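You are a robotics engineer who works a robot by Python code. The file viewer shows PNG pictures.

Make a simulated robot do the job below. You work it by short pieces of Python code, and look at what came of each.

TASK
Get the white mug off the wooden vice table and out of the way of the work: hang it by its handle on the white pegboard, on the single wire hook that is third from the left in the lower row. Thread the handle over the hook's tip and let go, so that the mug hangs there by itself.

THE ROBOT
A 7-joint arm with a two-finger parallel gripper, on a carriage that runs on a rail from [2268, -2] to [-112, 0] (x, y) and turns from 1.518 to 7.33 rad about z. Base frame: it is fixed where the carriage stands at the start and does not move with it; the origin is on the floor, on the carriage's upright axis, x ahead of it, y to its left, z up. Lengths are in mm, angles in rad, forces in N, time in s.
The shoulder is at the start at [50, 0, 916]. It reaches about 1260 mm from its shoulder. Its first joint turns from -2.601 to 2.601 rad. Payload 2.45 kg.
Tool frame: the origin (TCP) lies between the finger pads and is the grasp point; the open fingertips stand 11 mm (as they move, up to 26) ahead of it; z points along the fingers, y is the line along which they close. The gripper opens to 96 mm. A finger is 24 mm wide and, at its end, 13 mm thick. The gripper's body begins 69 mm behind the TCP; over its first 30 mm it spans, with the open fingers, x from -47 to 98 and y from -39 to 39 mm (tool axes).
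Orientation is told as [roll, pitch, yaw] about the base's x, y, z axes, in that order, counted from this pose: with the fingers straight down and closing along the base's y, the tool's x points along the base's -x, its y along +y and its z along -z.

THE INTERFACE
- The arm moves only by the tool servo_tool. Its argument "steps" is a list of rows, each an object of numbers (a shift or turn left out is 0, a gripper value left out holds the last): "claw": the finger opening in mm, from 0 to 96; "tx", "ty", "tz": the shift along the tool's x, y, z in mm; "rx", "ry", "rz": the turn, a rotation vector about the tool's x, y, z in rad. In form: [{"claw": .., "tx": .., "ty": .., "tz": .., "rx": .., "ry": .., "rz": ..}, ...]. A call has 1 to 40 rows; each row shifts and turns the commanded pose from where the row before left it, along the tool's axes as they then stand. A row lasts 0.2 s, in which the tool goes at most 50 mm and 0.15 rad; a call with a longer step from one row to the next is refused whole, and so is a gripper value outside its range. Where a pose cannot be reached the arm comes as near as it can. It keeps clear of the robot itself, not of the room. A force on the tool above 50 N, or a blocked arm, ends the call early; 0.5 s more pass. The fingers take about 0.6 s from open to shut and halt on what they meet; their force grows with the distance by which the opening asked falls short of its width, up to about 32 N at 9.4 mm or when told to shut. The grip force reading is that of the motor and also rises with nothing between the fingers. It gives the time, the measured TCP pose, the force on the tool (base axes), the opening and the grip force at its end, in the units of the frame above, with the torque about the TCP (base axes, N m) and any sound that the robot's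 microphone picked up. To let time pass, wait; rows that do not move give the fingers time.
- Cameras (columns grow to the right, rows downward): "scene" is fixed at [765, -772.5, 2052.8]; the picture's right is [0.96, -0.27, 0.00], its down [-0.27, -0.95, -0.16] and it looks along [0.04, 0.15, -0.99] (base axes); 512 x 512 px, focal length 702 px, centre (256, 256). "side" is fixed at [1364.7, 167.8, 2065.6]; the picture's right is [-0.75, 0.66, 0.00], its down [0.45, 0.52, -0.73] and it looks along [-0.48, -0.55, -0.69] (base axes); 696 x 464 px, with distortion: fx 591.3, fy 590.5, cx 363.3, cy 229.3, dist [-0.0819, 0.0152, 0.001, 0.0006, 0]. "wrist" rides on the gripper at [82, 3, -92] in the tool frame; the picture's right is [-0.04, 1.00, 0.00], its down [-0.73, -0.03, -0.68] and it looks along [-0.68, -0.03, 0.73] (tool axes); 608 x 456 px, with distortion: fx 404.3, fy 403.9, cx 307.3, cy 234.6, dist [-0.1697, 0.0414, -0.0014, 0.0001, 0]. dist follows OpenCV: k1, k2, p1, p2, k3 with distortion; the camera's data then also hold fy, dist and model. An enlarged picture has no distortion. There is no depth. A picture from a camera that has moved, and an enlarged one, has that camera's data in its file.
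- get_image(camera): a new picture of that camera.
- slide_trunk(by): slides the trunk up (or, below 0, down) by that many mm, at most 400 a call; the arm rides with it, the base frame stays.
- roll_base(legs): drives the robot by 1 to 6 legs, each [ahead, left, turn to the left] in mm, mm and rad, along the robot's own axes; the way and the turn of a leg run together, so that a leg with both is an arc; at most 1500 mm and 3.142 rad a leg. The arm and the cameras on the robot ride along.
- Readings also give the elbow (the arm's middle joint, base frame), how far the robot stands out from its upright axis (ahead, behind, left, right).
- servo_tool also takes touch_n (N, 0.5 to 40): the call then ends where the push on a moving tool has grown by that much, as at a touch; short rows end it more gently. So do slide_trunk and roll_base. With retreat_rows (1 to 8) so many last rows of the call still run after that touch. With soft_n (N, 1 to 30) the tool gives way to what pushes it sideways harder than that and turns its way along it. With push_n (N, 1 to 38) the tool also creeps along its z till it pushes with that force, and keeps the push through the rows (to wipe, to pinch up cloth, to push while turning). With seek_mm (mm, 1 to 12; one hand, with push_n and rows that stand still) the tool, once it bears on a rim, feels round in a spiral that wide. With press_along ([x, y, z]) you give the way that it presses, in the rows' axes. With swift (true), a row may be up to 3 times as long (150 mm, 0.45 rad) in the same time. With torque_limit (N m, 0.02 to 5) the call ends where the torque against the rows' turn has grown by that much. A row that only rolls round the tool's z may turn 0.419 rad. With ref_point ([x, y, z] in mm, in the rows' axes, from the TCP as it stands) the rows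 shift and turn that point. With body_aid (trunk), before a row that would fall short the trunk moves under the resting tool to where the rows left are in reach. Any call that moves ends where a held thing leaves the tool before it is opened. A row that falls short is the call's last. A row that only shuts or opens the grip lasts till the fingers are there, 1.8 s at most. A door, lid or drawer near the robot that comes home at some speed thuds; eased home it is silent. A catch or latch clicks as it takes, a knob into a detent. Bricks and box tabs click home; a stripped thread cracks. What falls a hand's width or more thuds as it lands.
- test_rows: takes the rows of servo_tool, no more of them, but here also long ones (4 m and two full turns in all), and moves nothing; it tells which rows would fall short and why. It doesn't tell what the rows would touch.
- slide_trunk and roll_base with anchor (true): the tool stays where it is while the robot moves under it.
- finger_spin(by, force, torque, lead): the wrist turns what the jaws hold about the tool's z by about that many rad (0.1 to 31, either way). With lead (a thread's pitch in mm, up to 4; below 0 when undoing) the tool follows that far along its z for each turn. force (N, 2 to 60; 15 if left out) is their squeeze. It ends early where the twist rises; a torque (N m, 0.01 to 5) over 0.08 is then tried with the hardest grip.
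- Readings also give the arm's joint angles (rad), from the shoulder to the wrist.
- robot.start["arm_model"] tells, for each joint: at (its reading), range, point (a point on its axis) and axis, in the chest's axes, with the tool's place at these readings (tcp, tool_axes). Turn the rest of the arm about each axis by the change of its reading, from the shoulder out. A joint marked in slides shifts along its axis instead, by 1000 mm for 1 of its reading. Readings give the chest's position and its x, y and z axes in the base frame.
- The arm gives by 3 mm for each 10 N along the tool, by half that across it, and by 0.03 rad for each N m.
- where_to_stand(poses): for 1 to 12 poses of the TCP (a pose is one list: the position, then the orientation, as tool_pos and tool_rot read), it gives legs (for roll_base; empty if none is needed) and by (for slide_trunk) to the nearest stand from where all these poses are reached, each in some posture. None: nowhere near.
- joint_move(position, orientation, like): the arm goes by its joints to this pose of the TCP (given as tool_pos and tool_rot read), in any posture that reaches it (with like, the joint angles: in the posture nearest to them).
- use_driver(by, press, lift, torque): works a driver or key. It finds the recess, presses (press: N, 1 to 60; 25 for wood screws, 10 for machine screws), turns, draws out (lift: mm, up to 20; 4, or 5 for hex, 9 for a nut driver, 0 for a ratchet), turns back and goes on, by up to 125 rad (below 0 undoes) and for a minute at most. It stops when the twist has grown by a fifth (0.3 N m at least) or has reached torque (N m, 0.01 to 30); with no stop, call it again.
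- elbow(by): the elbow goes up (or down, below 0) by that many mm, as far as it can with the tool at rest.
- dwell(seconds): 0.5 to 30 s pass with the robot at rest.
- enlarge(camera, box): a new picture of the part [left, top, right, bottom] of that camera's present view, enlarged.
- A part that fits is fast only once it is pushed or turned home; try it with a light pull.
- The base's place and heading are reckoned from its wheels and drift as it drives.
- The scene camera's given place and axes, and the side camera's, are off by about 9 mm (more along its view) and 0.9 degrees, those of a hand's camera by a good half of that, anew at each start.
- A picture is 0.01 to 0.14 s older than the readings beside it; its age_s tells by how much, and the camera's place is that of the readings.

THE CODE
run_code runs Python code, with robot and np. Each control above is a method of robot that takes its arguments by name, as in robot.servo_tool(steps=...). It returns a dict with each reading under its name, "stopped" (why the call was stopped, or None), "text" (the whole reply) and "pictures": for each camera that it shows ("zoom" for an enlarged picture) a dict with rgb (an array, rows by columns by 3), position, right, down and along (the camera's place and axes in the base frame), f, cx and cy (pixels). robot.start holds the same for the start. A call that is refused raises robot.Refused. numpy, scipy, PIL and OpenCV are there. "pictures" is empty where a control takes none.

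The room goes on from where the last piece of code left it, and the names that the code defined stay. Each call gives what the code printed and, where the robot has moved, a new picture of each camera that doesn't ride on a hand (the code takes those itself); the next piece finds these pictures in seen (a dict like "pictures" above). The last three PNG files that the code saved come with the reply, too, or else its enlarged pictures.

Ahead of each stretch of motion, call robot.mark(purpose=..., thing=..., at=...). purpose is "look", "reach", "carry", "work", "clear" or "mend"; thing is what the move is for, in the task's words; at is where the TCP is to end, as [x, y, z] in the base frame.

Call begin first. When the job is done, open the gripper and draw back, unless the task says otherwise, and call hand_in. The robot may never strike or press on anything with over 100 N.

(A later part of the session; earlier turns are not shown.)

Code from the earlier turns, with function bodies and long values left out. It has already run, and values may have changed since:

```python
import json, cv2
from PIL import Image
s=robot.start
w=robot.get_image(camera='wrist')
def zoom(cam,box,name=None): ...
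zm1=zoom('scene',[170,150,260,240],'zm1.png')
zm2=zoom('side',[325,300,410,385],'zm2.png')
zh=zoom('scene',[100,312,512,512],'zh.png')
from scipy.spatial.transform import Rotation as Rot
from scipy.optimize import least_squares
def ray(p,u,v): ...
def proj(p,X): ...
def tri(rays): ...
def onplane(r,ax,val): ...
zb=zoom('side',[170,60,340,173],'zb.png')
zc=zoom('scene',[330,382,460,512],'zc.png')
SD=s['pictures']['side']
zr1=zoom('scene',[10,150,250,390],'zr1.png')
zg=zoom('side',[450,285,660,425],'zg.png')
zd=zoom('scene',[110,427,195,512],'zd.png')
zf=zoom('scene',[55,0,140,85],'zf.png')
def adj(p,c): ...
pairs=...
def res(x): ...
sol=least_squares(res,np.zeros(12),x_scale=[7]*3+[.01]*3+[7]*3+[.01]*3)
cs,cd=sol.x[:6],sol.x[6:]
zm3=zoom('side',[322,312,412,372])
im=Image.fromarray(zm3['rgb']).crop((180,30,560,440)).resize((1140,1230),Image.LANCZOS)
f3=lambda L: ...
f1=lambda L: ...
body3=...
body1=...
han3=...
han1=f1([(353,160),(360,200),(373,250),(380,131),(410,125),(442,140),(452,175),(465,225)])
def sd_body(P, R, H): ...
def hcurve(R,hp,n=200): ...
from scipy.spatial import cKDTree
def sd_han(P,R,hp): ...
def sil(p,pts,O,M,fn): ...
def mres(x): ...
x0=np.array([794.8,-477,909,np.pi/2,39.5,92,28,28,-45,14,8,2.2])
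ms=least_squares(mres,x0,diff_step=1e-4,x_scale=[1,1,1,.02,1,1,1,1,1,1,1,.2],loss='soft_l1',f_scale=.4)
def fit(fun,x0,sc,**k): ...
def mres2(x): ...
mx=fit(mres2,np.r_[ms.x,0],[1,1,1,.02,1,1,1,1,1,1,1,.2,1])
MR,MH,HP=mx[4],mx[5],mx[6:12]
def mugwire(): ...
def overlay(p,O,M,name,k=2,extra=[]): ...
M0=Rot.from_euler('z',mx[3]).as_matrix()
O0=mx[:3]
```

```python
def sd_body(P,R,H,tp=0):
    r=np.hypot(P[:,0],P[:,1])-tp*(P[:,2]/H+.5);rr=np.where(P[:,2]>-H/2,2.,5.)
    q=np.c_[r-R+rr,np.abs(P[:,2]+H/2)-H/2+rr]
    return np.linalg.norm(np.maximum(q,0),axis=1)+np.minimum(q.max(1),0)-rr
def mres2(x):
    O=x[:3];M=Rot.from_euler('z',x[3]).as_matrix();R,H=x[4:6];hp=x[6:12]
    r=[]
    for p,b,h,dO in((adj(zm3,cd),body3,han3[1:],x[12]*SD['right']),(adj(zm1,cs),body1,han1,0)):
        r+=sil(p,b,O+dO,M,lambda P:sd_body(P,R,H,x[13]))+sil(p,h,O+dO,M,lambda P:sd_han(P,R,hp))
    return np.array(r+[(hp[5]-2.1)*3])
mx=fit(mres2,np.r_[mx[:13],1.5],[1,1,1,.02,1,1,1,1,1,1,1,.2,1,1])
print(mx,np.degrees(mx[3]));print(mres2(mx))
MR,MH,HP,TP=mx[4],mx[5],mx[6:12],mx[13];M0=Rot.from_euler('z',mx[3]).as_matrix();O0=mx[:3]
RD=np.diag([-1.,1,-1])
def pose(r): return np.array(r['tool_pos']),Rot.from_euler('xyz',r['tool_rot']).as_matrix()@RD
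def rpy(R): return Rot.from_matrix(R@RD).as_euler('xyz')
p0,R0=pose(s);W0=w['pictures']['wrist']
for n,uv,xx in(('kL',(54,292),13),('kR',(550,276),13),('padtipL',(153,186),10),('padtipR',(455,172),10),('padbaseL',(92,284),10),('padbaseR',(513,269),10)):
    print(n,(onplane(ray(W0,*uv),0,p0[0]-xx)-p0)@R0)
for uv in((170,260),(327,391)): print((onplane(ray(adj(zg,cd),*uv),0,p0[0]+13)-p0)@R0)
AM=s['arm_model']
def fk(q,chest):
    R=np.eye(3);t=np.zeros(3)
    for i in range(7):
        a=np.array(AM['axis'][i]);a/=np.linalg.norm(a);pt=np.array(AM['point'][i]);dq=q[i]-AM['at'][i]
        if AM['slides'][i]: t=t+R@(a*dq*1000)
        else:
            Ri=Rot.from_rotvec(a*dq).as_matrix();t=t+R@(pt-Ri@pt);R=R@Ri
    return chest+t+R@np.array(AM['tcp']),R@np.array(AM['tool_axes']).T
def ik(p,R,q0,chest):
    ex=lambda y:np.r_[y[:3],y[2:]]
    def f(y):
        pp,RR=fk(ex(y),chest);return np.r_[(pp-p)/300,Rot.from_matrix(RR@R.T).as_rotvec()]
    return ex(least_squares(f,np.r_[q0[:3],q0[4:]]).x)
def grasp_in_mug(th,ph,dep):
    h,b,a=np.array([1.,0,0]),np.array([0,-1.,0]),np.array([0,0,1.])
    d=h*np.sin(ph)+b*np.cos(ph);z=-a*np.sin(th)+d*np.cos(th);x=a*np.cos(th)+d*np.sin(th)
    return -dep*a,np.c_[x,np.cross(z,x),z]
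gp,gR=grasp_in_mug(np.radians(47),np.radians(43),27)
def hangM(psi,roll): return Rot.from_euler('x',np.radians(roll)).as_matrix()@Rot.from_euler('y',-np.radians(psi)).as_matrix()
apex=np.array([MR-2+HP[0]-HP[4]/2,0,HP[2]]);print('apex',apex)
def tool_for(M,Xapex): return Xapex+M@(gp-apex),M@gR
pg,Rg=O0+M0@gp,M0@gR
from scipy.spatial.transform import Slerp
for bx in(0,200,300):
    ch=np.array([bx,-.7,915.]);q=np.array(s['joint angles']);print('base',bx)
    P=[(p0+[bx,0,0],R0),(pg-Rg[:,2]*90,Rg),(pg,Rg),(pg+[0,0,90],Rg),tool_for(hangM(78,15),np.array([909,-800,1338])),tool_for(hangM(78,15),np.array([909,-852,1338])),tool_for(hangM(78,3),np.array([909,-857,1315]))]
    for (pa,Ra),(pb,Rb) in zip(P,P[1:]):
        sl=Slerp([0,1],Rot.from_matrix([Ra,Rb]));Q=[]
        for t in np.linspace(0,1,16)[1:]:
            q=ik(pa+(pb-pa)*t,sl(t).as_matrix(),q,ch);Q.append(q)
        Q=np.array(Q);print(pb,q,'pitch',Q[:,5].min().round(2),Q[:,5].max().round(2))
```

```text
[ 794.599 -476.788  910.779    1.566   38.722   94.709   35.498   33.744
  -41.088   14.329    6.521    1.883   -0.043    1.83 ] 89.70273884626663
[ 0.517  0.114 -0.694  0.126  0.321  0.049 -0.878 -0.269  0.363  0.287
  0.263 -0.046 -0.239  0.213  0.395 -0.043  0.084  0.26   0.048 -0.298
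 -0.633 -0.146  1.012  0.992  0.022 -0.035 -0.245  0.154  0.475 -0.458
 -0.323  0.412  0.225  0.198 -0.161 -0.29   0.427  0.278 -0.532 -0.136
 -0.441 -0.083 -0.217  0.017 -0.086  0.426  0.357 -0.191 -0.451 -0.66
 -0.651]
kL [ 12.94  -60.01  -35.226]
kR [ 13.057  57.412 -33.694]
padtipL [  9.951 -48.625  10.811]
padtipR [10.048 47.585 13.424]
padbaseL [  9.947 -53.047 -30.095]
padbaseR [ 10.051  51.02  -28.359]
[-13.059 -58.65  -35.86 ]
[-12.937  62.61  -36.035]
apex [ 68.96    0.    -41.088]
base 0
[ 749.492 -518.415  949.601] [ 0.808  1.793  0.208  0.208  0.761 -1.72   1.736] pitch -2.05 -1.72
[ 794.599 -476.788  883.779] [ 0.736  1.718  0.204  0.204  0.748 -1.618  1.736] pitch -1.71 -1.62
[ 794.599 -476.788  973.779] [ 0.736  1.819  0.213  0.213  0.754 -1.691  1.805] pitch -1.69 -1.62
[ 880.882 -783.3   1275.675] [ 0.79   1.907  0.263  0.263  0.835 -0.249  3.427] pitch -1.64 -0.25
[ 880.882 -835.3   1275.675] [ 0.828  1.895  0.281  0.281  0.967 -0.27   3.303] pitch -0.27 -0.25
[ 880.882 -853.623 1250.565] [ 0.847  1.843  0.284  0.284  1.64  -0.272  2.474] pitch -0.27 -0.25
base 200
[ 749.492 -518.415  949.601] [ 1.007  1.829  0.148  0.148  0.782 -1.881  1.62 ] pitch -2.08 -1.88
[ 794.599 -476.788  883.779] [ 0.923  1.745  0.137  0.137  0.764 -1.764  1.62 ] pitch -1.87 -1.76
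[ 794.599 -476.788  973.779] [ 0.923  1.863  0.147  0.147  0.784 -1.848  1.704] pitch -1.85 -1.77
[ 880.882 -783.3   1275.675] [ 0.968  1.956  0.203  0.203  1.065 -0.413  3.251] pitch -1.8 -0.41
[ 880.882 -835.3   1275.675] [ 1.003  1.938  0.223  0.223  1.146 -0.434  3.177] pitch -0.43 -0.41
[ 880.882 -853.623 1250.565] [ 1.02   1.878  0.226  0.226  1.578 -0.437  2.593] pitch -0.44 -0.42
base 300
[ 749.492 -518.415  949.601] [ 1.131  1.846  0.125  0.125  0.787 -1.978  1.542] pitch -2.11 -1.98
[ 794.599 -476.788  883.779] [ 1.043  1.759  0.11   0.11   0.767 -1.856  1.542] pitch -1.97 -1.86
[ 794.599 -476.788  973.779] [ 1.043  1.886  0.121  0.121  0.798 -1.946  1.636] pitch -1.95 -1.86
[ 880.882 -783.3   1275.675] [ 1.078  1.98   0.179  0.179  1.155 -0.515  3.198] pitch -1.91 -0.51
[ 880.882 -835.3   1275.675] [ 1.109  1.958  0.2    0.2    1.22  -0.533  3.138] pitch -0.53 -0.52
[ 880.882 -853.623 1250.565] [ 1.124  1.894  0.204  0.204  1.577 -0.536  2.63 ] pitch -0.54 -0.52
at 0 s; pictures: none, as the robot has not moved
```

```python
for bx in(0,120,220):
  for tz in(0,150,250):
    ch=np.array([bx,-.7,915.+tz]);q=ik(pg+[0,0,tz+60],Rg,np.array([.9,1.8,.15,.15,.77,-1.8,1.7]),ch)
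    P=[(pg+[0,0,tz+60],Rg),tool_for(hangM(78,15),np.array([909,-800,1338])),tool_for(hangM(78,15),np.array([909,-852,1338])),tool_for(hangM(78,3),np.array([909,-857,1315]))]
    P.append((P[-1][0]-P[-1][1][:,2]*110+[0,30,0],P[-1][1]))
    out=[]
    for (pa,Ra),(pb,Rb) in zip(P,P[1:]):
        sl=Slerp([0,1],Rot.from_matrix([Ra,Rb]))
        for t in np.linspace(0,1,10)[1:]: q=ik(pa+(pb-pa)*t,sl(t).as_matrix(),q,ch)
        out.append(q[3:].round(2))
    print(bx,tz,*out)
for n,a,b in(('tip',(255,65),(203,311)),('bend',(251,97),(202,332)),('root',(322,348),(138,285)),('brd',(346,380),(127,251))):
    print(n,tri([ray(adj(zc,cs),*a),ray(adj(zb,cd),*b)]),onplane(ray(adj(zb,cd),*b),0,909))
zk=zoom('side',[165,102,255,162]);Image.fromarray(zk['rgb']).crop((228,110,468,350)).resize((960,960),Image.LANCZOS).save('zk.png')
```

```text
0 0 [ 0.26  0.84 -0.25  3.43] [ 0.28  0.97 -0.27  3.3 ] [ 0.28  1.64 -0.27  2.47] [ 0.22  1.63 -0.28  2.49]
0 150 [ 0.24  1.47 -0.18  2.78] [ 0.26  1.52 -0.22  2.73] [ 0.27  2.1  -0.32  1.99] [ 0.21  2.13 -0.33  1.96]
0 250 [ 0.24  2.01 -0.2   2.23] [ 0.26  1.96 -0.24  2.29] [ 0.26  2.33 -0.38  1.75] [ 0.2   2.36 -0.41  1.72]
120 0 [ 0.23  0.98 -0.34  3.31] [ 0.24  1.08 -0.36  3.22] [ 0.25  1.59 -0.37  2.55] [ 0.18  1.58 -0.39  2.58]
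120 150 [ 0.2   1.46 -0.28  2.81] [ 0.22  1.51 -0.32  2.77] [ 0.23  1.97 -0.4   2.14] [ 0.17  1.99 -0.43  2.13]
120 250 [ 0.2   1.85 -0.29  2.4 ] [ 0.22  1.83 -0.33  2.42] [ 0.23  2.18 -0.45  1.91] [ 0.17  2.21 -0.49  1.89]
220 0 [ 0.2   1.08 -0.43  3.24] [ 0.22  1.16 -0.45  3.17] [ 0.22  1.58 -0.46  2.6 ] [ 0.16  1.57 -0.5   2.62]
220 150 [ 0.18  1.47 -0.38  2.82] [ 0.2   1.51 -0.41  2.79] [ 0.2   1.9  -0.48  2.24] [ 0.14  1.91 -0.53  2.24]
220 250 [ 0.17  1.77 -0.39  2.49] [ 0.19  1.77 -0.42  2.5 ] [ 0.2   2.09 -0.53  2.02] [ 0.14  2.1  -0.59  2.01]
tip (array([ 908.976, -837.05 , 1332.248]), [0.2, 0.2]) [ 909.    -837.497 1332.048]
bend (array([ 908.506, -846.108, 1313.573]), [0.5, 0.5]) [ 909.    -843.935 1314.908]
root (array([ 909.162, -914.066, 1309.187]), [0.5, 0.5]) [ 909.    -915.738 1308.343]
brd (array([ 909.023, -919.468, 1328.927]), [0.5, 0.5]) [ 909.    -920.729 1328.375]
at 0 s; pictures: zk.png
```

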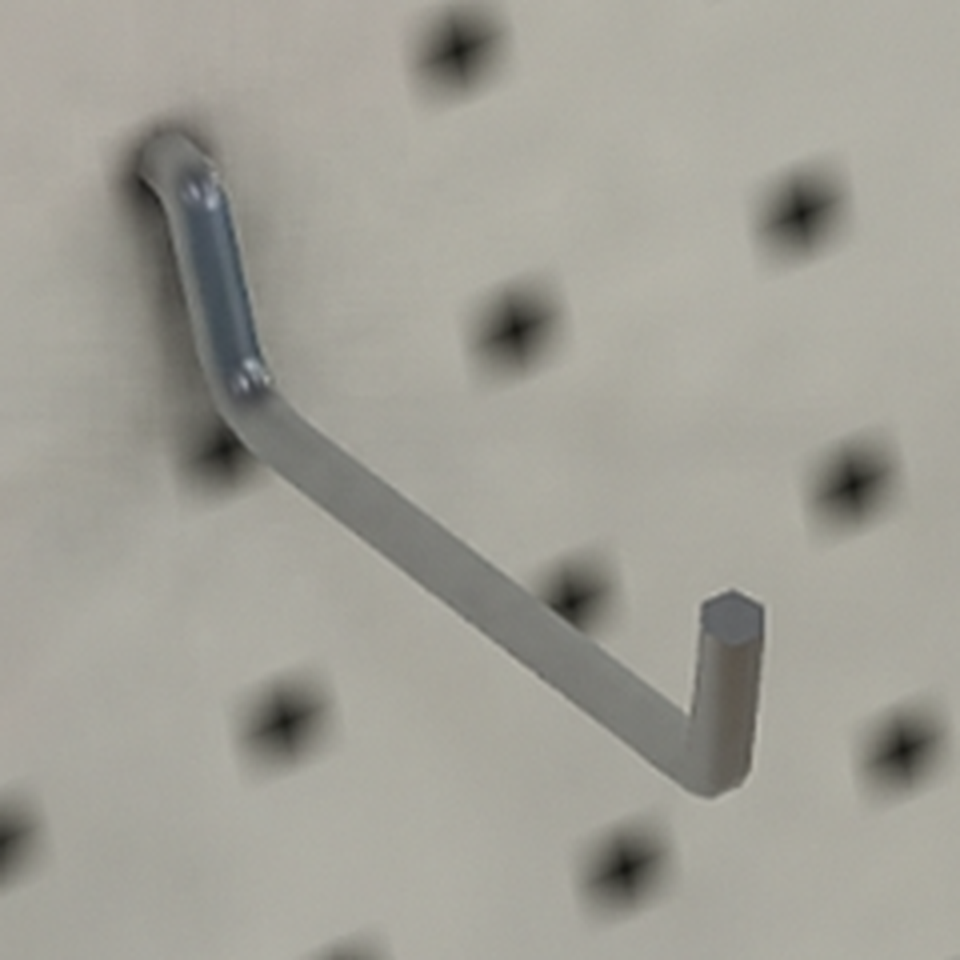

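```python
def rows_from(p,R,poses,claw=None):
    rows=[]
    for pp,RR in poses:
        t=R.T@(pp-p);r=Rot.from_matrix(R.T@RR).as_rotvec()
        d=dict(zip(('tx','ty','tz','rx','ry','rz'),map(float,np.r_[t,r])))
        if claw is not None:d['claw']=claw
        rows.append(d);p,R=pp,RR
    return rows
def timed(path,vmax=42,wmax=.125,ramp=3):
    T=np.linspace(0,1,301);P=[path(t) for t in T]
    c=np.r_[0,np.cumsum([max(np.linalg.norm(b[0]-a[0])/vmax,Rot.from_matrix(a[1].T@b[1]).magnitude()/wmax,1e-9) for a,b in zip(P,P[1:])])]
    n=1
    while True:
        v=np.array([min(1,(i+1)/ramp,(n-i)/ramp) for i in range(n)])
        if v.sum()>=c[-1]:break
        n+=1
    return [path(min(1.,float(np.interp(x,c,T)))) for x in np.cumsum(v)/v.sum()*c[-1]]
from math import comb
bez=lambda P,t:sum(comb(len(P)-1,i)*t**i*(1-t)**(len(P)-1-i)*np.array(p,float) for i,p in enumerate(P))
dvec=Rg[:,2]*[1,1,0];dvec/=np.linalg.norm(dvec)
ppre=pg-12*dvec+[0,0,78]
def reach_path(pa,Ra):
    sl=Slerp([0,1],Rot.from_matrix([Ra,Rg]))
    return lambda t:(bez([pa,pa+(ppre-pa)*[.4,.4,0],ppre+[0,0,50],ppre],t),Rot.from_rotvec(np.array([-.4,-.92,0])*.2*np.sin(np.pi*t)).as_matrix()@sl(t).as_matrix())
ps=timed(reach_path(p0+[200,0,0],R0));q=np.array(s['joint angles'])
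for p,R in ps:
    q=ik(p,R,q,np.array([200,-.7,915]));print(p.round(),q.round(2))
```

```text
[ 889. -109. 1001.] [ 0.17  2.01  0.13  0.13  0.01 -2.01 -0.13]
[ 885. -126. 1001.] [ 0.21  2.01  0.13  0.13  0.04 -2.   -0.07]
[ 878. -151. 1001.] [ 0.26  2.01  0.12  0.12  0.09 -1.99  0.01]
[ 870. -178. 1001.] [ 0.32  2.01  0.12  0.12  0.13 -1.99  0.09]
[ 863. -205. 1002.] [ 0.38  2.01  0.12  0.12  0.19 -1.98  0.17]
[ 855. -233. 1002.] [ 0.44  2.01  0.12  0.12  0.24 -1.97  0.24]
[ 848. -260. 1002.] [ 0.5   2.    0.12  0.12  0.3  -1.96  0.32]
[ 840. -286. 1002.] [ 0.56  1.99  0.13  0.13  0.35 -1.96  0.39]
[ 833. -312. 1001.] [ 0.61  1.98  0.13  0.13  0.41 -1.96  0.47]
[ 827. -337. 1001.] [ 0.66  1.97  0.13  0.13  0.46 -1.96  0.56]
[ 820. -360.  999.] [ 0.71  1.96  0.13  0.13  0.51 -1.95  0.64]
[ 814. -382.  998.] [ 0.75  1.95  0.14  0.14  0.56 -1.95  0.73]
[ 808. -403.  996.] [ 0.79  1.93  0.14  0.14  0.6  -1.95  0.82]
[ 803. -421.  994.] [ 0.82  1.92  0.14  0.14  0.64 -1.95  0.92]
[ 799. -437.  991.] [ 0.85  1.91  0.15  0.15  0.68 -1.94  1.02]
[ 795. -451.  988.] [ 0.88  1.9   0.15  0.15  0.71 -1.93  1.13]
[ 792. -463.  984.] [ 0.9   1.89  0.15  0.15  0.74 -1.92  1.23]
[ 789. -472.  979.] [ 0.92  1.87  0.15  0.15  0.76 -1.91  1.34]
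[ 787. -479.  974.] [ 0.93  1.86  0.15  0.15  0.77 -1.89  1.45]
[ 786. -483.  968.] [ 0.94  1.86  0.15  0.15  0.78 -1.87  1.57]
[ 786. -485.  964.] [ 0.94  1.85  0.15  0.15  0.78 -1.86  1.64]
[ 786. -485.  962.] [ 0.94  1.85  0.15  0.15  0.78 -1.85  1.68]
at 0 s; pictures: none, as the robot has not moved
```

```python
robot.mark(purpose='reach',thing='white mug',at=[float(v) for v in pg])
r=robot.roll_base(legs=[[200,0,0]]);print(r['text'])
pa,Ra=pose(r)
rows=rows_from(pa,Ra,timed(reach_path(pa,Ra)))
t=robot.test_rows(steps=rows);print(t['text'])
```

```text
clock: 1.7
tool_pos: [887.1, -104.9, 1000.7]
tool_rot: [0.0, -0.001, -0.006]
contact_force: [0.1, 0.6, -0.3]
ft_torque: [-0.04, -0.03, -0.02]
grip_width: 95.9
grasp_force: 0.1
joint angles: [0.155, 2.005, 0.127, 0.127, 0.0, -2.005, -0.155]
elbow: [796.1, -87.1, 1174.3]
trunk travel left (down, up): [-421.0, 289.0]
robot x, y, heading: [193.5, -1.5, -0.004]
stands out: [2283.0, 518.0, 263.0, 218.0]
chest position: [195.1, -0.6, 915.6]
chest axes: [[1.0, -0.0044, 0.0], [0.0044, 1.0, 0.0], [0.0, 0.0, 1.0]]
every row is in reach
at 2 s; pictures: scene, side
```

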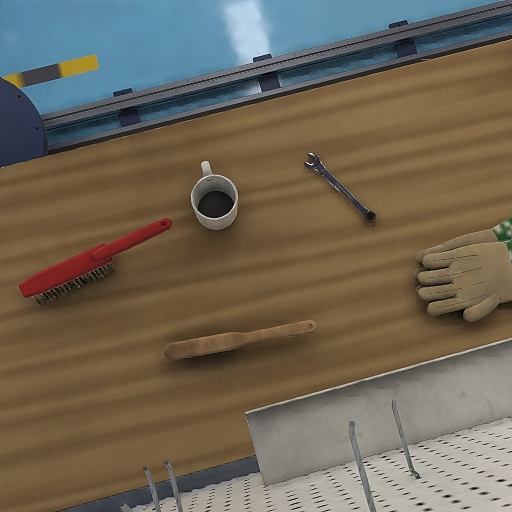

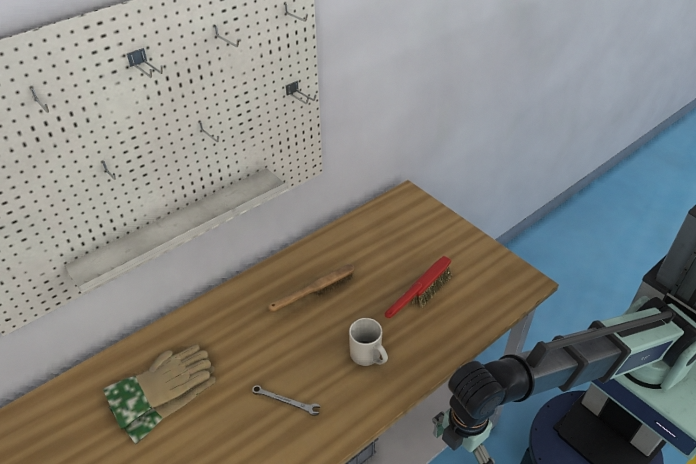

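```python
r=robot.servo_tool(steps=rows);print(r['text']);r1=r
W1=robot.get_image(camera='wrist')['pictures']['wrist']
overlay(W1,O0,M0,'w1.png')
z1s=zoom('scene',[130,130,280,280]);z1d=zoom('side',[290,260,455,370])
def fingers(p,R,o):
    L=[]
    for sg in(-1,1):
        L.append(p+np.array([[12,sg*o/2,-25],[12,sg*o/2,11],[-12,sg*o/2,11],[-12,sg*o/2,-25]])@R.T)
        t=np.linspace(0,6.3,20);L.append(p+np.c_[13+0*t,sg*(o/2+12)+4*np.cos(t),-35+4*np.sin(t)]@R.T)
    return L
overlay(adj(z1s,cs),O0,M0,'o1.png',extra=fingers(*pose(r),96));overlay(adj(z1d,cd),O0,M0,'o2.png',extra=fingers(*pose(r),96))
```

```text
clock: 6.6
tool_pos: [787.8, -483.3, 961.5]
tool_rot: [0.003, 0.748, -2.39]
contact_force: [0.0, 0.9, 0.7]
ft_torque: [-0.03, 0.02, 0.01]
grip_width: 95.9
grasp_force: 0.1
joint angles: [0.929, 1.845, 0.147, 0.147, 0.778, -1.843, 1.679]
elbow: [620.5, -507.8, 1092.7]
joints allow a turn about the tool's z of: [1.222, -4.538]
trunk travel left (down, up): [-421.0, 289.0]
robot x, y, heading: [197.1, -2.4, -0.006]
stands out: [2282.0, 519.0, 263.0, 645.0]
chest position: [195.9, -0.7, 915.2]
chest axes: [[1.0, -0.0044, 0.0], [0.0044, 1.0, 0.0], [0.0, 0.0, 1.0]]
at 7 s; pictures: scene, side, w1.png, o1.png, o2.png
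```

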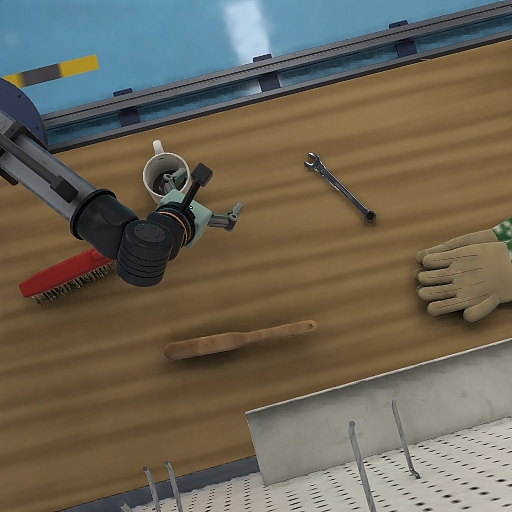

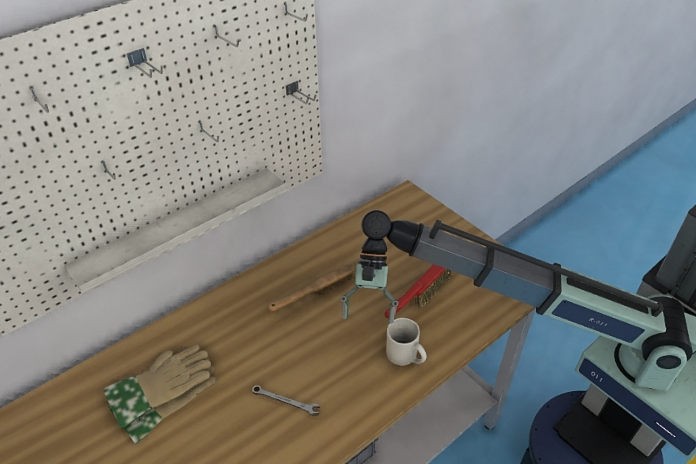

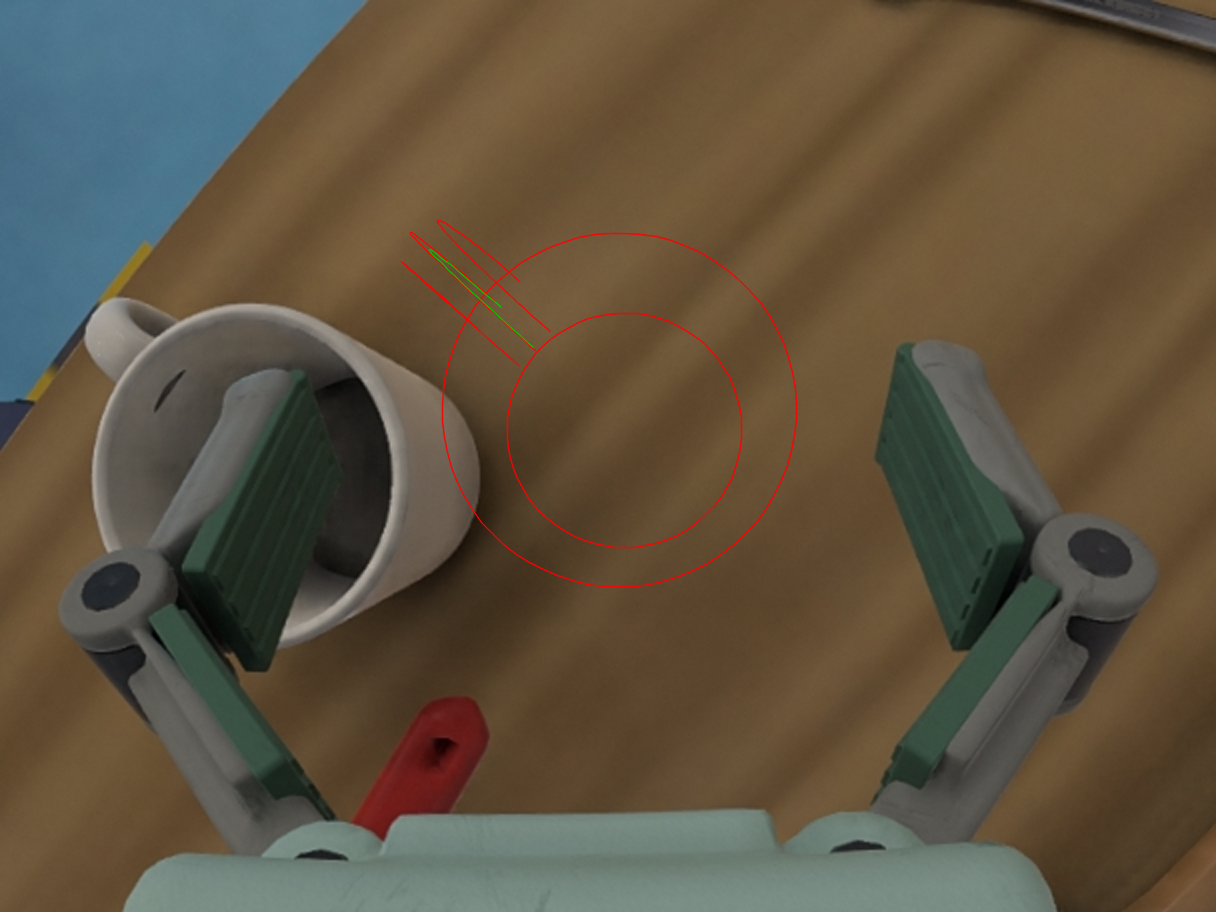

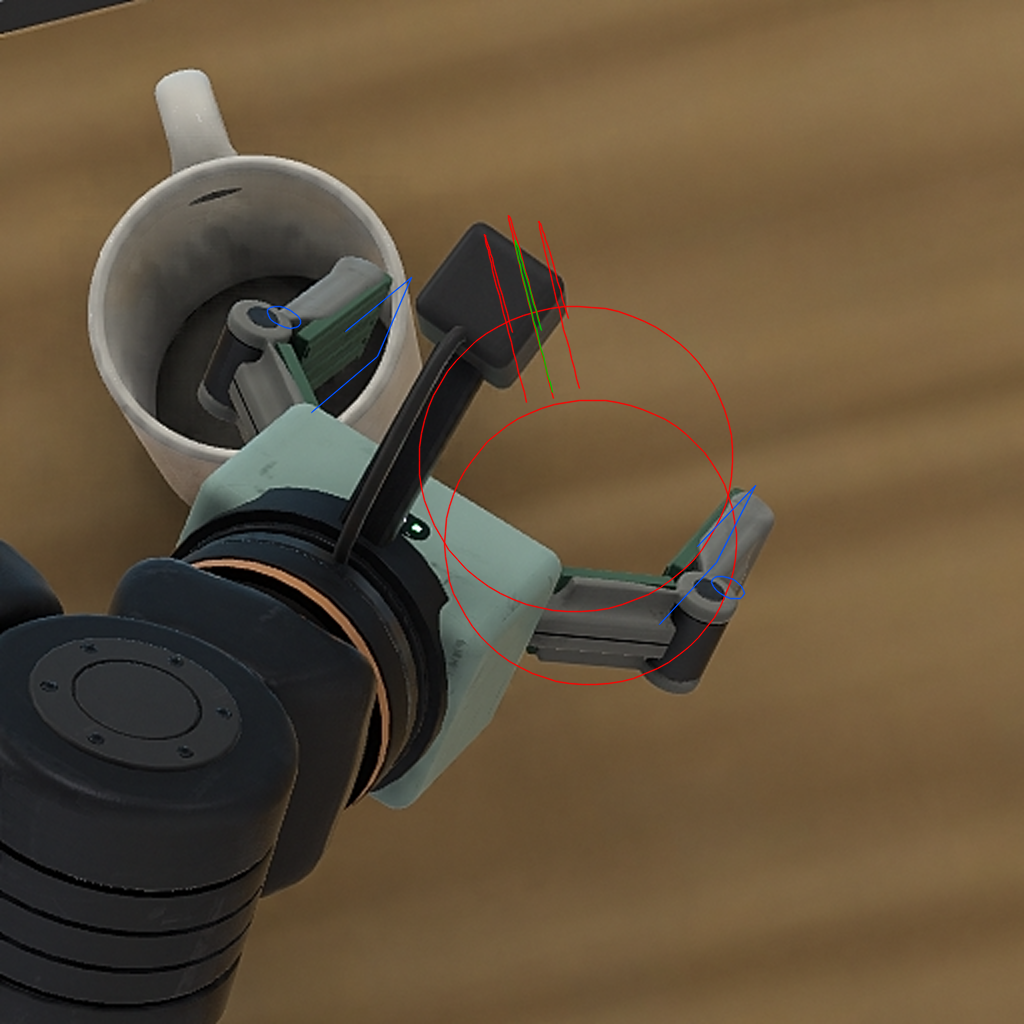

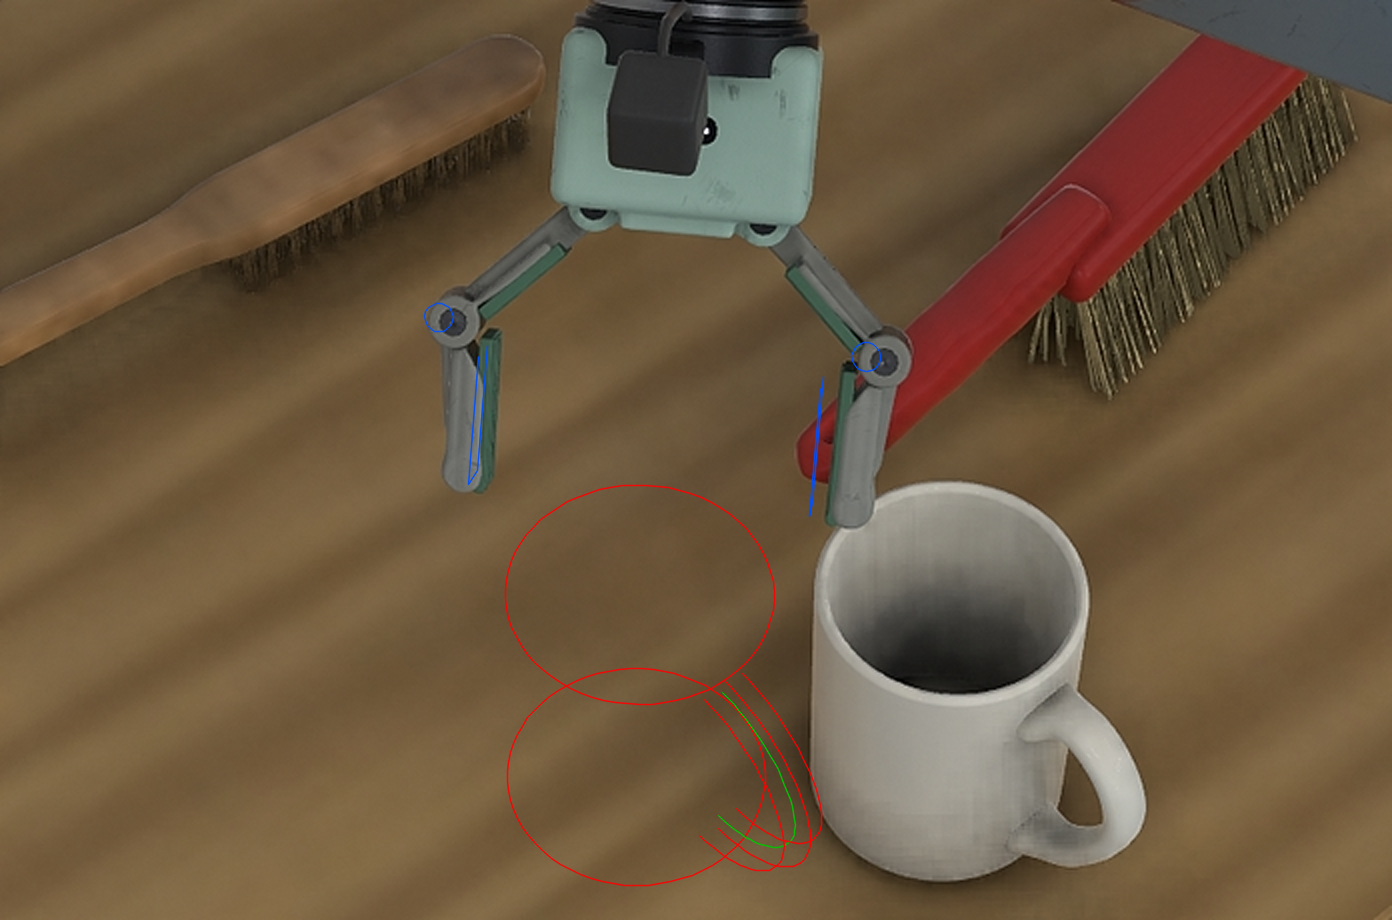

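```python
W1=robot.get_image(camera='wrist')['pictures']['wrist']
z1s=zoom('scene',[130,130,280,280]);z1d=zoom('side',[290,260,455,370])
p1,R1=pose(r1)
def adjw(p,c,R): return adj(p,np.r_[R@c[:3],R@c[3:]])
bS=f1([(250,155),(340,182),(405,270),(89,305),(110,228),(150,185),(130,420),(165,478),(419,360)]);hS=f1([(155,90),(165,130),(185,69),(207,80),(220,120)])
bD=f1([(950,481),(1040,510),(1088,595),(1080,680),(814,595),(812,700),(812,780),(850,850),(940,881),(1010,860),(860,510)]);hD=f1([(1115,730),(1138,770),(1146,805),(1125,852),(1088,866),(1050,859),(1085,762),(1101,795),(1103,818),(1085,825)])
bW=f1([(255,304),(170,326),(110,400),(93,480),(400,365),(455,412),(480,480),(445,560),(380,603),(300,642)]);hW=f1([(86,330),(100,302),(130,298),(160,310),(95,362)])
def jres(x):
    cs,cd,cw=x[:6],x[6:12],x[12:18];kn=x[18:21];O=x[21:24];M=Rot.from_euler('z',x[24]).as_matrix()
    R,H,tp=x[25:28];hp=x[28:34];Oo=np.r_[x[34:36],O[2]];Mo=Rot.from_euler('z',x[36]).as_matrix();br=x[37:40]
    r=list(cs[:3]/8)+list(cs[3:]/.012)+list(cd[:3]/8)+list(cd[3:]/.012)+list(cw[:3]/3)+list(cw[3:]/.006)
    for pa,ua,pb,ub in pairs[:-1]:
        o1,d1=ray(adj(pa,cs),*ua);o2,d2=ray(adj(pb,cd),*ub);n=np.cross(d1,d2);r.append((o1-o2)@n/np.linalg.norm(n)/.7)
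    S,D,W=adj(z1s,cs),adj(z1d,cd),adjw(W1,cw,R1)
    for cam,uvs in((S,[(264,318),(711,589)]),(D,[(884,361),(452,320)]),(W,[(110,586),(1100,552)])):
        for sg,uv in zip((-1,1),f1(uvs)):
            o,d=ray(cam,*uv);r+=list(np.cross(p1+R1@(kn*[1,sg,1])-o,d)/.4)
    for sg,uv in zip((-1,1),f1([(304,371),(897,346)])):
        o,d=ray(W,*uv);r+=list(np.cross(p1+R1@np.array([10,sg*48,11])-o,d)/1.)
    r+=[(kn[0]-13)/1.5]
    for cam,uv in((adj(zr1,cs),(327,157)),(adj(zm2,cd),(467,66)),(W,f1([(441,752)])[0])):
        o,d=ray(cam,*uv);r+=list(np.cross(br-o,d)/.8)
    for p,b,h,OO,MM in((S,bS,hS,O,M),(D,bD,hD,O,M),(W,bW,hW,O,M),(adj(zm3,cd),body3,han3[1:],Oo,Mo),(adj(zm1,cs),body1,han1,Oo,Mo)):
        r+=list(np.array(sil(p,b,OO,MM,lambda P:sd_body(P,R,H,tp))+sil(p,h,OO,MM,lambda P:sd_han(P,R,hp)))/.6)
    return np.array(r+[(hp[5]-2.1)*5])
jx0=np.r_[cs,cd,np.zeros(6),13,60,-35,728,-418,911,1.57,MR,MH,TP,HP,O0[:2],1.57,702,-496,888]
jsc=[2]*3+[.003]*3+[2]*3+[.003]*3+[1]*3+[.003]*3+[1]*6+[.02]+[1]*8+[.2]+[1,1,.02,1,1,1]
jx=fit(jres,jx0,jsc);print(jx);print(jres(jx).round(1))
```

```text
[   3.206    6.558   11.182   -0.005   -0.02     0.006   -2.273   -7.718
   -6.053    0.005    0.001    0.006    1.516    1.997   -1.822   -0.003
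    0.009    0.006   11.614   60.484  -35.37   729.371 -422.027  913.173
    1.614   38.688   94.474    2.088   34.873   33.78   -40.339   13.976
    7.964    1.944  798.135 -480.234    1.565  703.277 -497.472  890.257]
[ 0.4  0.8  1.4 -0.4 -1.7  0.5 -0.3 -1.  -0.8  0.4  0.1  0.5  0.5  0.7
 -0.6 -0.4  1.5  1.   0.6  0.8 -0.7 -0.8  1.6  0.5 -0.2 -1.8 -1.1 -0.2
 -0.   0.  -0.6 -0.1  0.6 -0.1 -0.3 -1.   0.5  0.2  0.1  0.4  0.1  1.
  0.1  0.2  0.4  0.2  0.   0.6  0.2  0.2 -0.9  0.7  0.3  0.   0.2  0.
 -0.1 -0.8 -0.4  0.4 -0.3 -0.2  0.5 -0.7  0.8  0.9 -0.8 -0.1 -0.7 -0.1
 -0.4  0.3 -0.6 -0.8  0.3  0.6 -0.7  0.6 -0.3 -0.1 -0.1  1.1  0.3 -1.2
 -1.4 -0.7  0.5  0.4 -0.5 -0.3  1.1 -0.7 -0.8  1.1  0.4  0.2  0.7 -0.6
 -0.4  0.4 -1.7  0.7  0.6  1.6  0.5  0.1  1.8  0.3 -0.3 -1.2  0.8  0.1
 -1.5 -0.4  0.4  0.5 -1.4 -0.5  0.5  0.3  0.4 -0.  -0.4  0.4  0.5 -0.2
  0.2  0.7  0.6 -0.6 -1.6 -0.3  1.9  2.1  0.4  0.2 -0.4  0.   0.5 -1.
 -0.2  0.9  0.2 -0.2  0.2 -0.2  0.7  0.3 -1.1 -0.2 -0.5  0.3  0.1  0.3
  0.1  0.1  0.1 -0.1 -0.6 -1.  -0.8]
at 7 s; pictures: 026_zoom.png, 027_zoom.png
```

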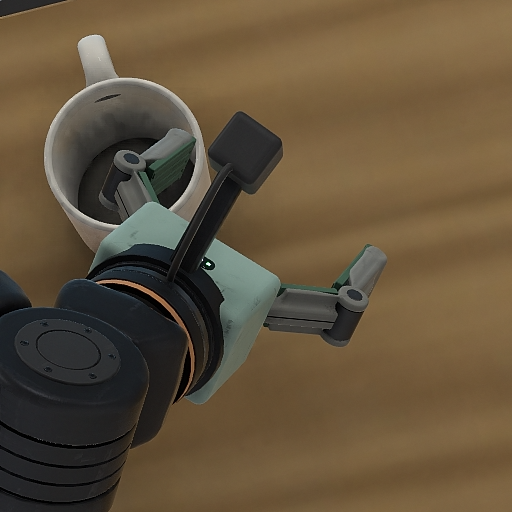

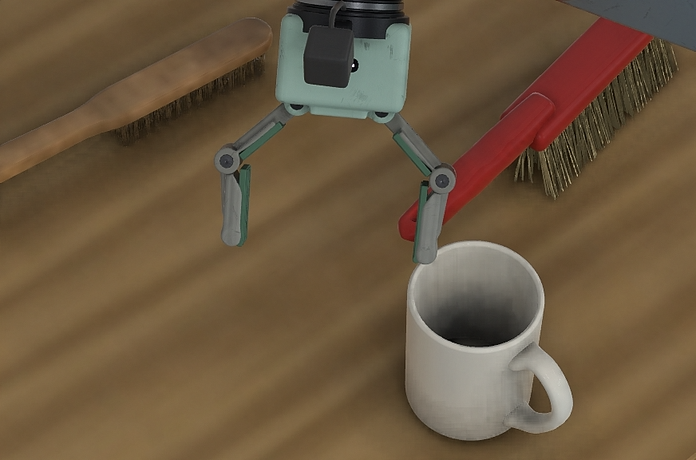

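```python
cs,cd,cw=jx[:6],jx[6:12],jx[12:18];kn=jx[18:21];O0=jx[21:24];M0=Rot.from_euler('z',jx[24]).as_matrix();MR,MH,TP=jx[25:28];HP=jx[28:34]
apex=np.array([MR-2+HP[0]-HP[4]/2,0,HP[2]])
pg,Rg=O0+M0@gp,M0@gR
pab=pg-4*dvec+[0,0,52]
pa,Ra=pose(r1);sl=Slerp([0,1],Rot.from_matrix([Ra,Rg]))
rows=rows_from(pa,Ra,timed(lambda t:(bez([pa,np.r_[pab[:2],pa[2]-4],pab],t),sl(t).as_matrix()),vmax=36,ramp=2))
print(len(rows),robot.test_rows(steps=rows)['text'])
robot.mark(purpose='reach',thing='white mug',at=[float(v) for v in pg])
r2=robot.servo_tool(steps=rows);print(r2['text'],pab,rpy(Rg))
W2=robot.get_image(camera='wrist')['pictures']['wrist']
overlay(adjw(W2,cw,pose(r2)[1]),O0,M0,'w2.png',extra=fingers(*pose(r2),96))
```

```text
4 every row is in reach
clock: 7.8
tool_pos: [724.9, -425.6, 936.8]
tool_rot: [0.004, 0.752, -2.352]
contact_force: [0.3, 0.1, -0.2]
ft_torque: [-0.03, 0.0, -0.02]
grip_width: 95.9
grasp_force: 0.0
joint angles: [0.951, 1.841, 0.106, 0.106, 0.785, -1.883, 1.634]
elbow: [563.0, -453.1, 1069.6]
joints allow a turn about the tool's z of: [1.222, -4.538]
trunk travel left (down, up): [-421.0, 289.0]
robot x, y, heading: [197.1, -2.4, -0.006]
stands out: [2282.0, 519.0, 263.0, 591.0]
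chest position: [195.9, -0.8, 915.2]
chest axes: [[1.0, -0.0044, 0.0], [0.0044, 1.0, 0.0], [0.0, 0.0, 1.0]] [ 726.432 -424.74   938.173] [ 0.     0.75  -2.348]
at 8 s; pictures: scene, side, w2.png
```

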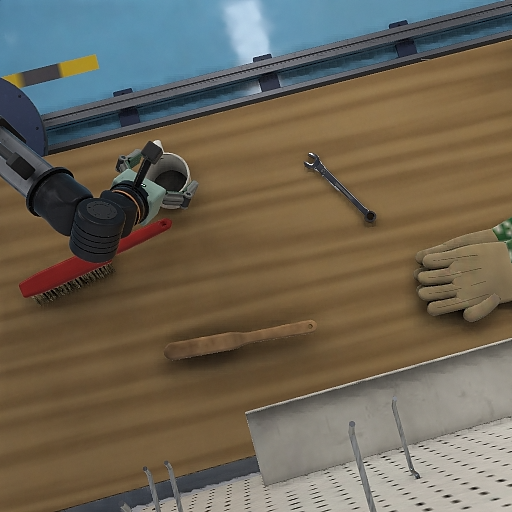

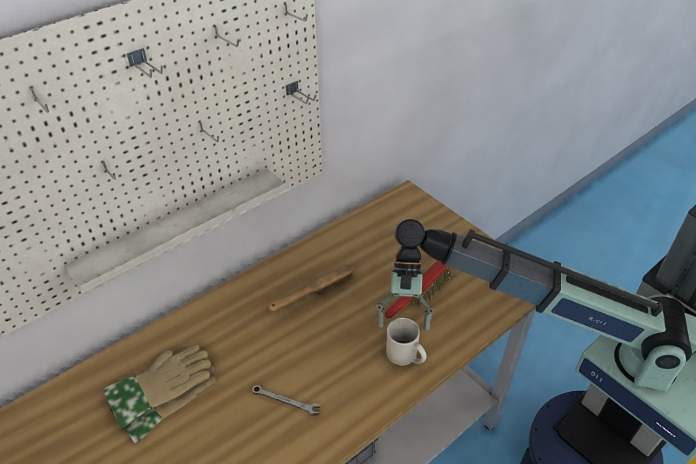

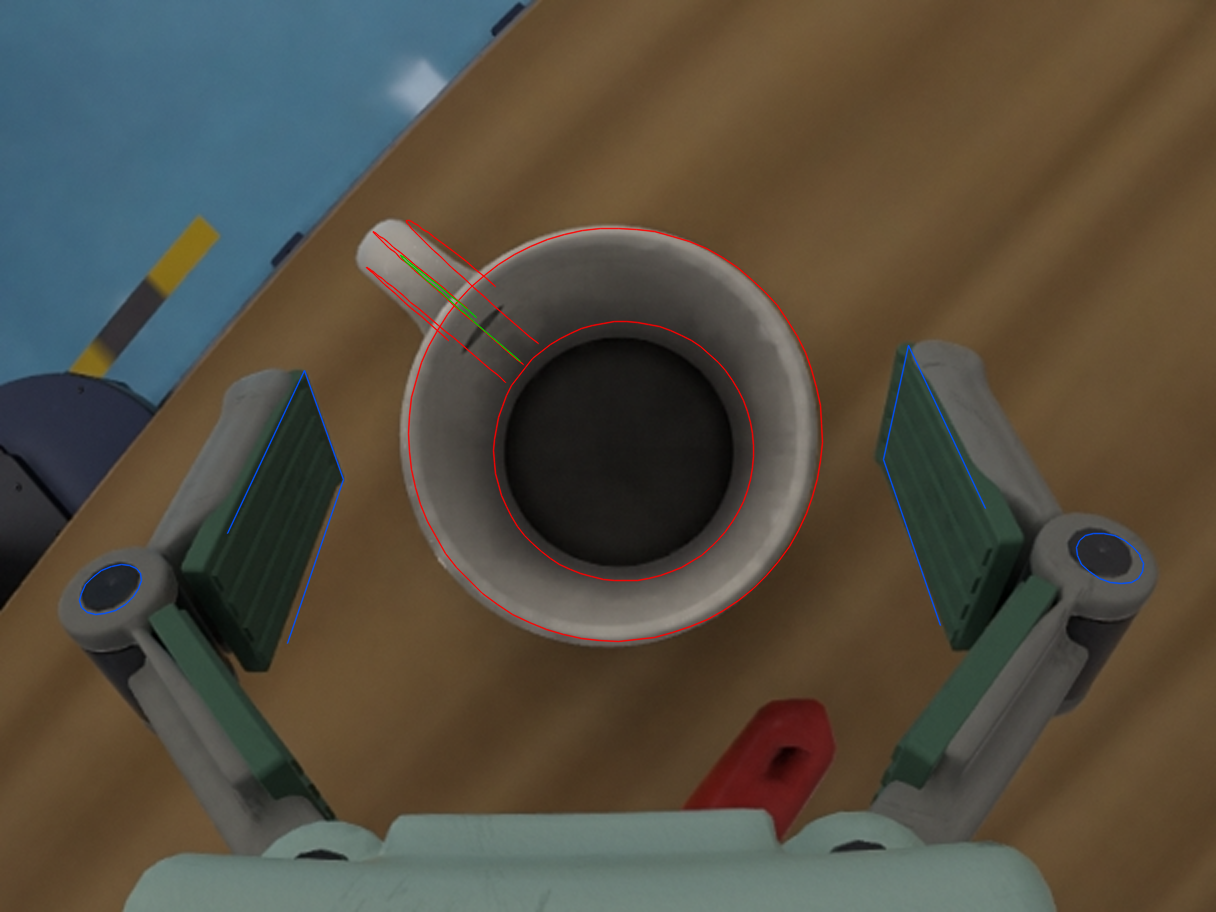

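```python
pa,Ra=pose(r2);sl=Slerp([0,1],Rot.from_matrix([Ra,Rg]))
pgg=pg-0.6*Rg[:,1]
rows=rows_from(pa,Ra,timed(lambda t:(pa+(pgg-pa)*t,sl(t).as_matrix()),vmax=18,ramp=2))+[{'claw':0}]
robot.mark(purpose='reach',thing='white mug',at=[float(v) for v in pgg])
r3=robot.servo_tool(steps=rows);print(r3['text'],pgg)
W3=robot.get_image(camera='wrist')['pictures']['wrist']
overlay(adjw(W3,cw,pose(r3)[1]),O0,M0,'w3.png')
z3d=zoom('side',[335,285,470,375]);overlay(adj(z3d,cd),O0,M0,'o2.png')
```

```text
clock: 10.1
tool_pos: [729.6, -421.6, 887.0]
tool_rot: [-0.004, 0.75, -2.345]
contact_force: [-0.4, 0.1, -0.4]
ft_torque: [0.05, -0.04, -0.03]
grip_width: 77.1
grasp_force: 32.0
joint angles: [0.941, 1.768, 0.101, 0.101, 0.77, -1.834, 1.585]
elbow: [570.6, -447.2, 1026.3]
joints allow a turn about the tool's z of: [1.396, -4.538]
trunk travel left (down, up): [-421.0, 289.0]
robot x, y, heading: [197.1, -2.4, -0.006]
stands out: [2282.0, 519.0, 263.0, 588.0]
chest position: [195.9, -0.7, 915.2]
chest axes: [[1.0, -0.0044, 0.0], [0.0044, 1.0, 0.0], [0.0, 0.0, 1.0]] [ 728.944 -421.606  886.173]
at 10 s; pictures: scene, side, w3.png, o2.png
```

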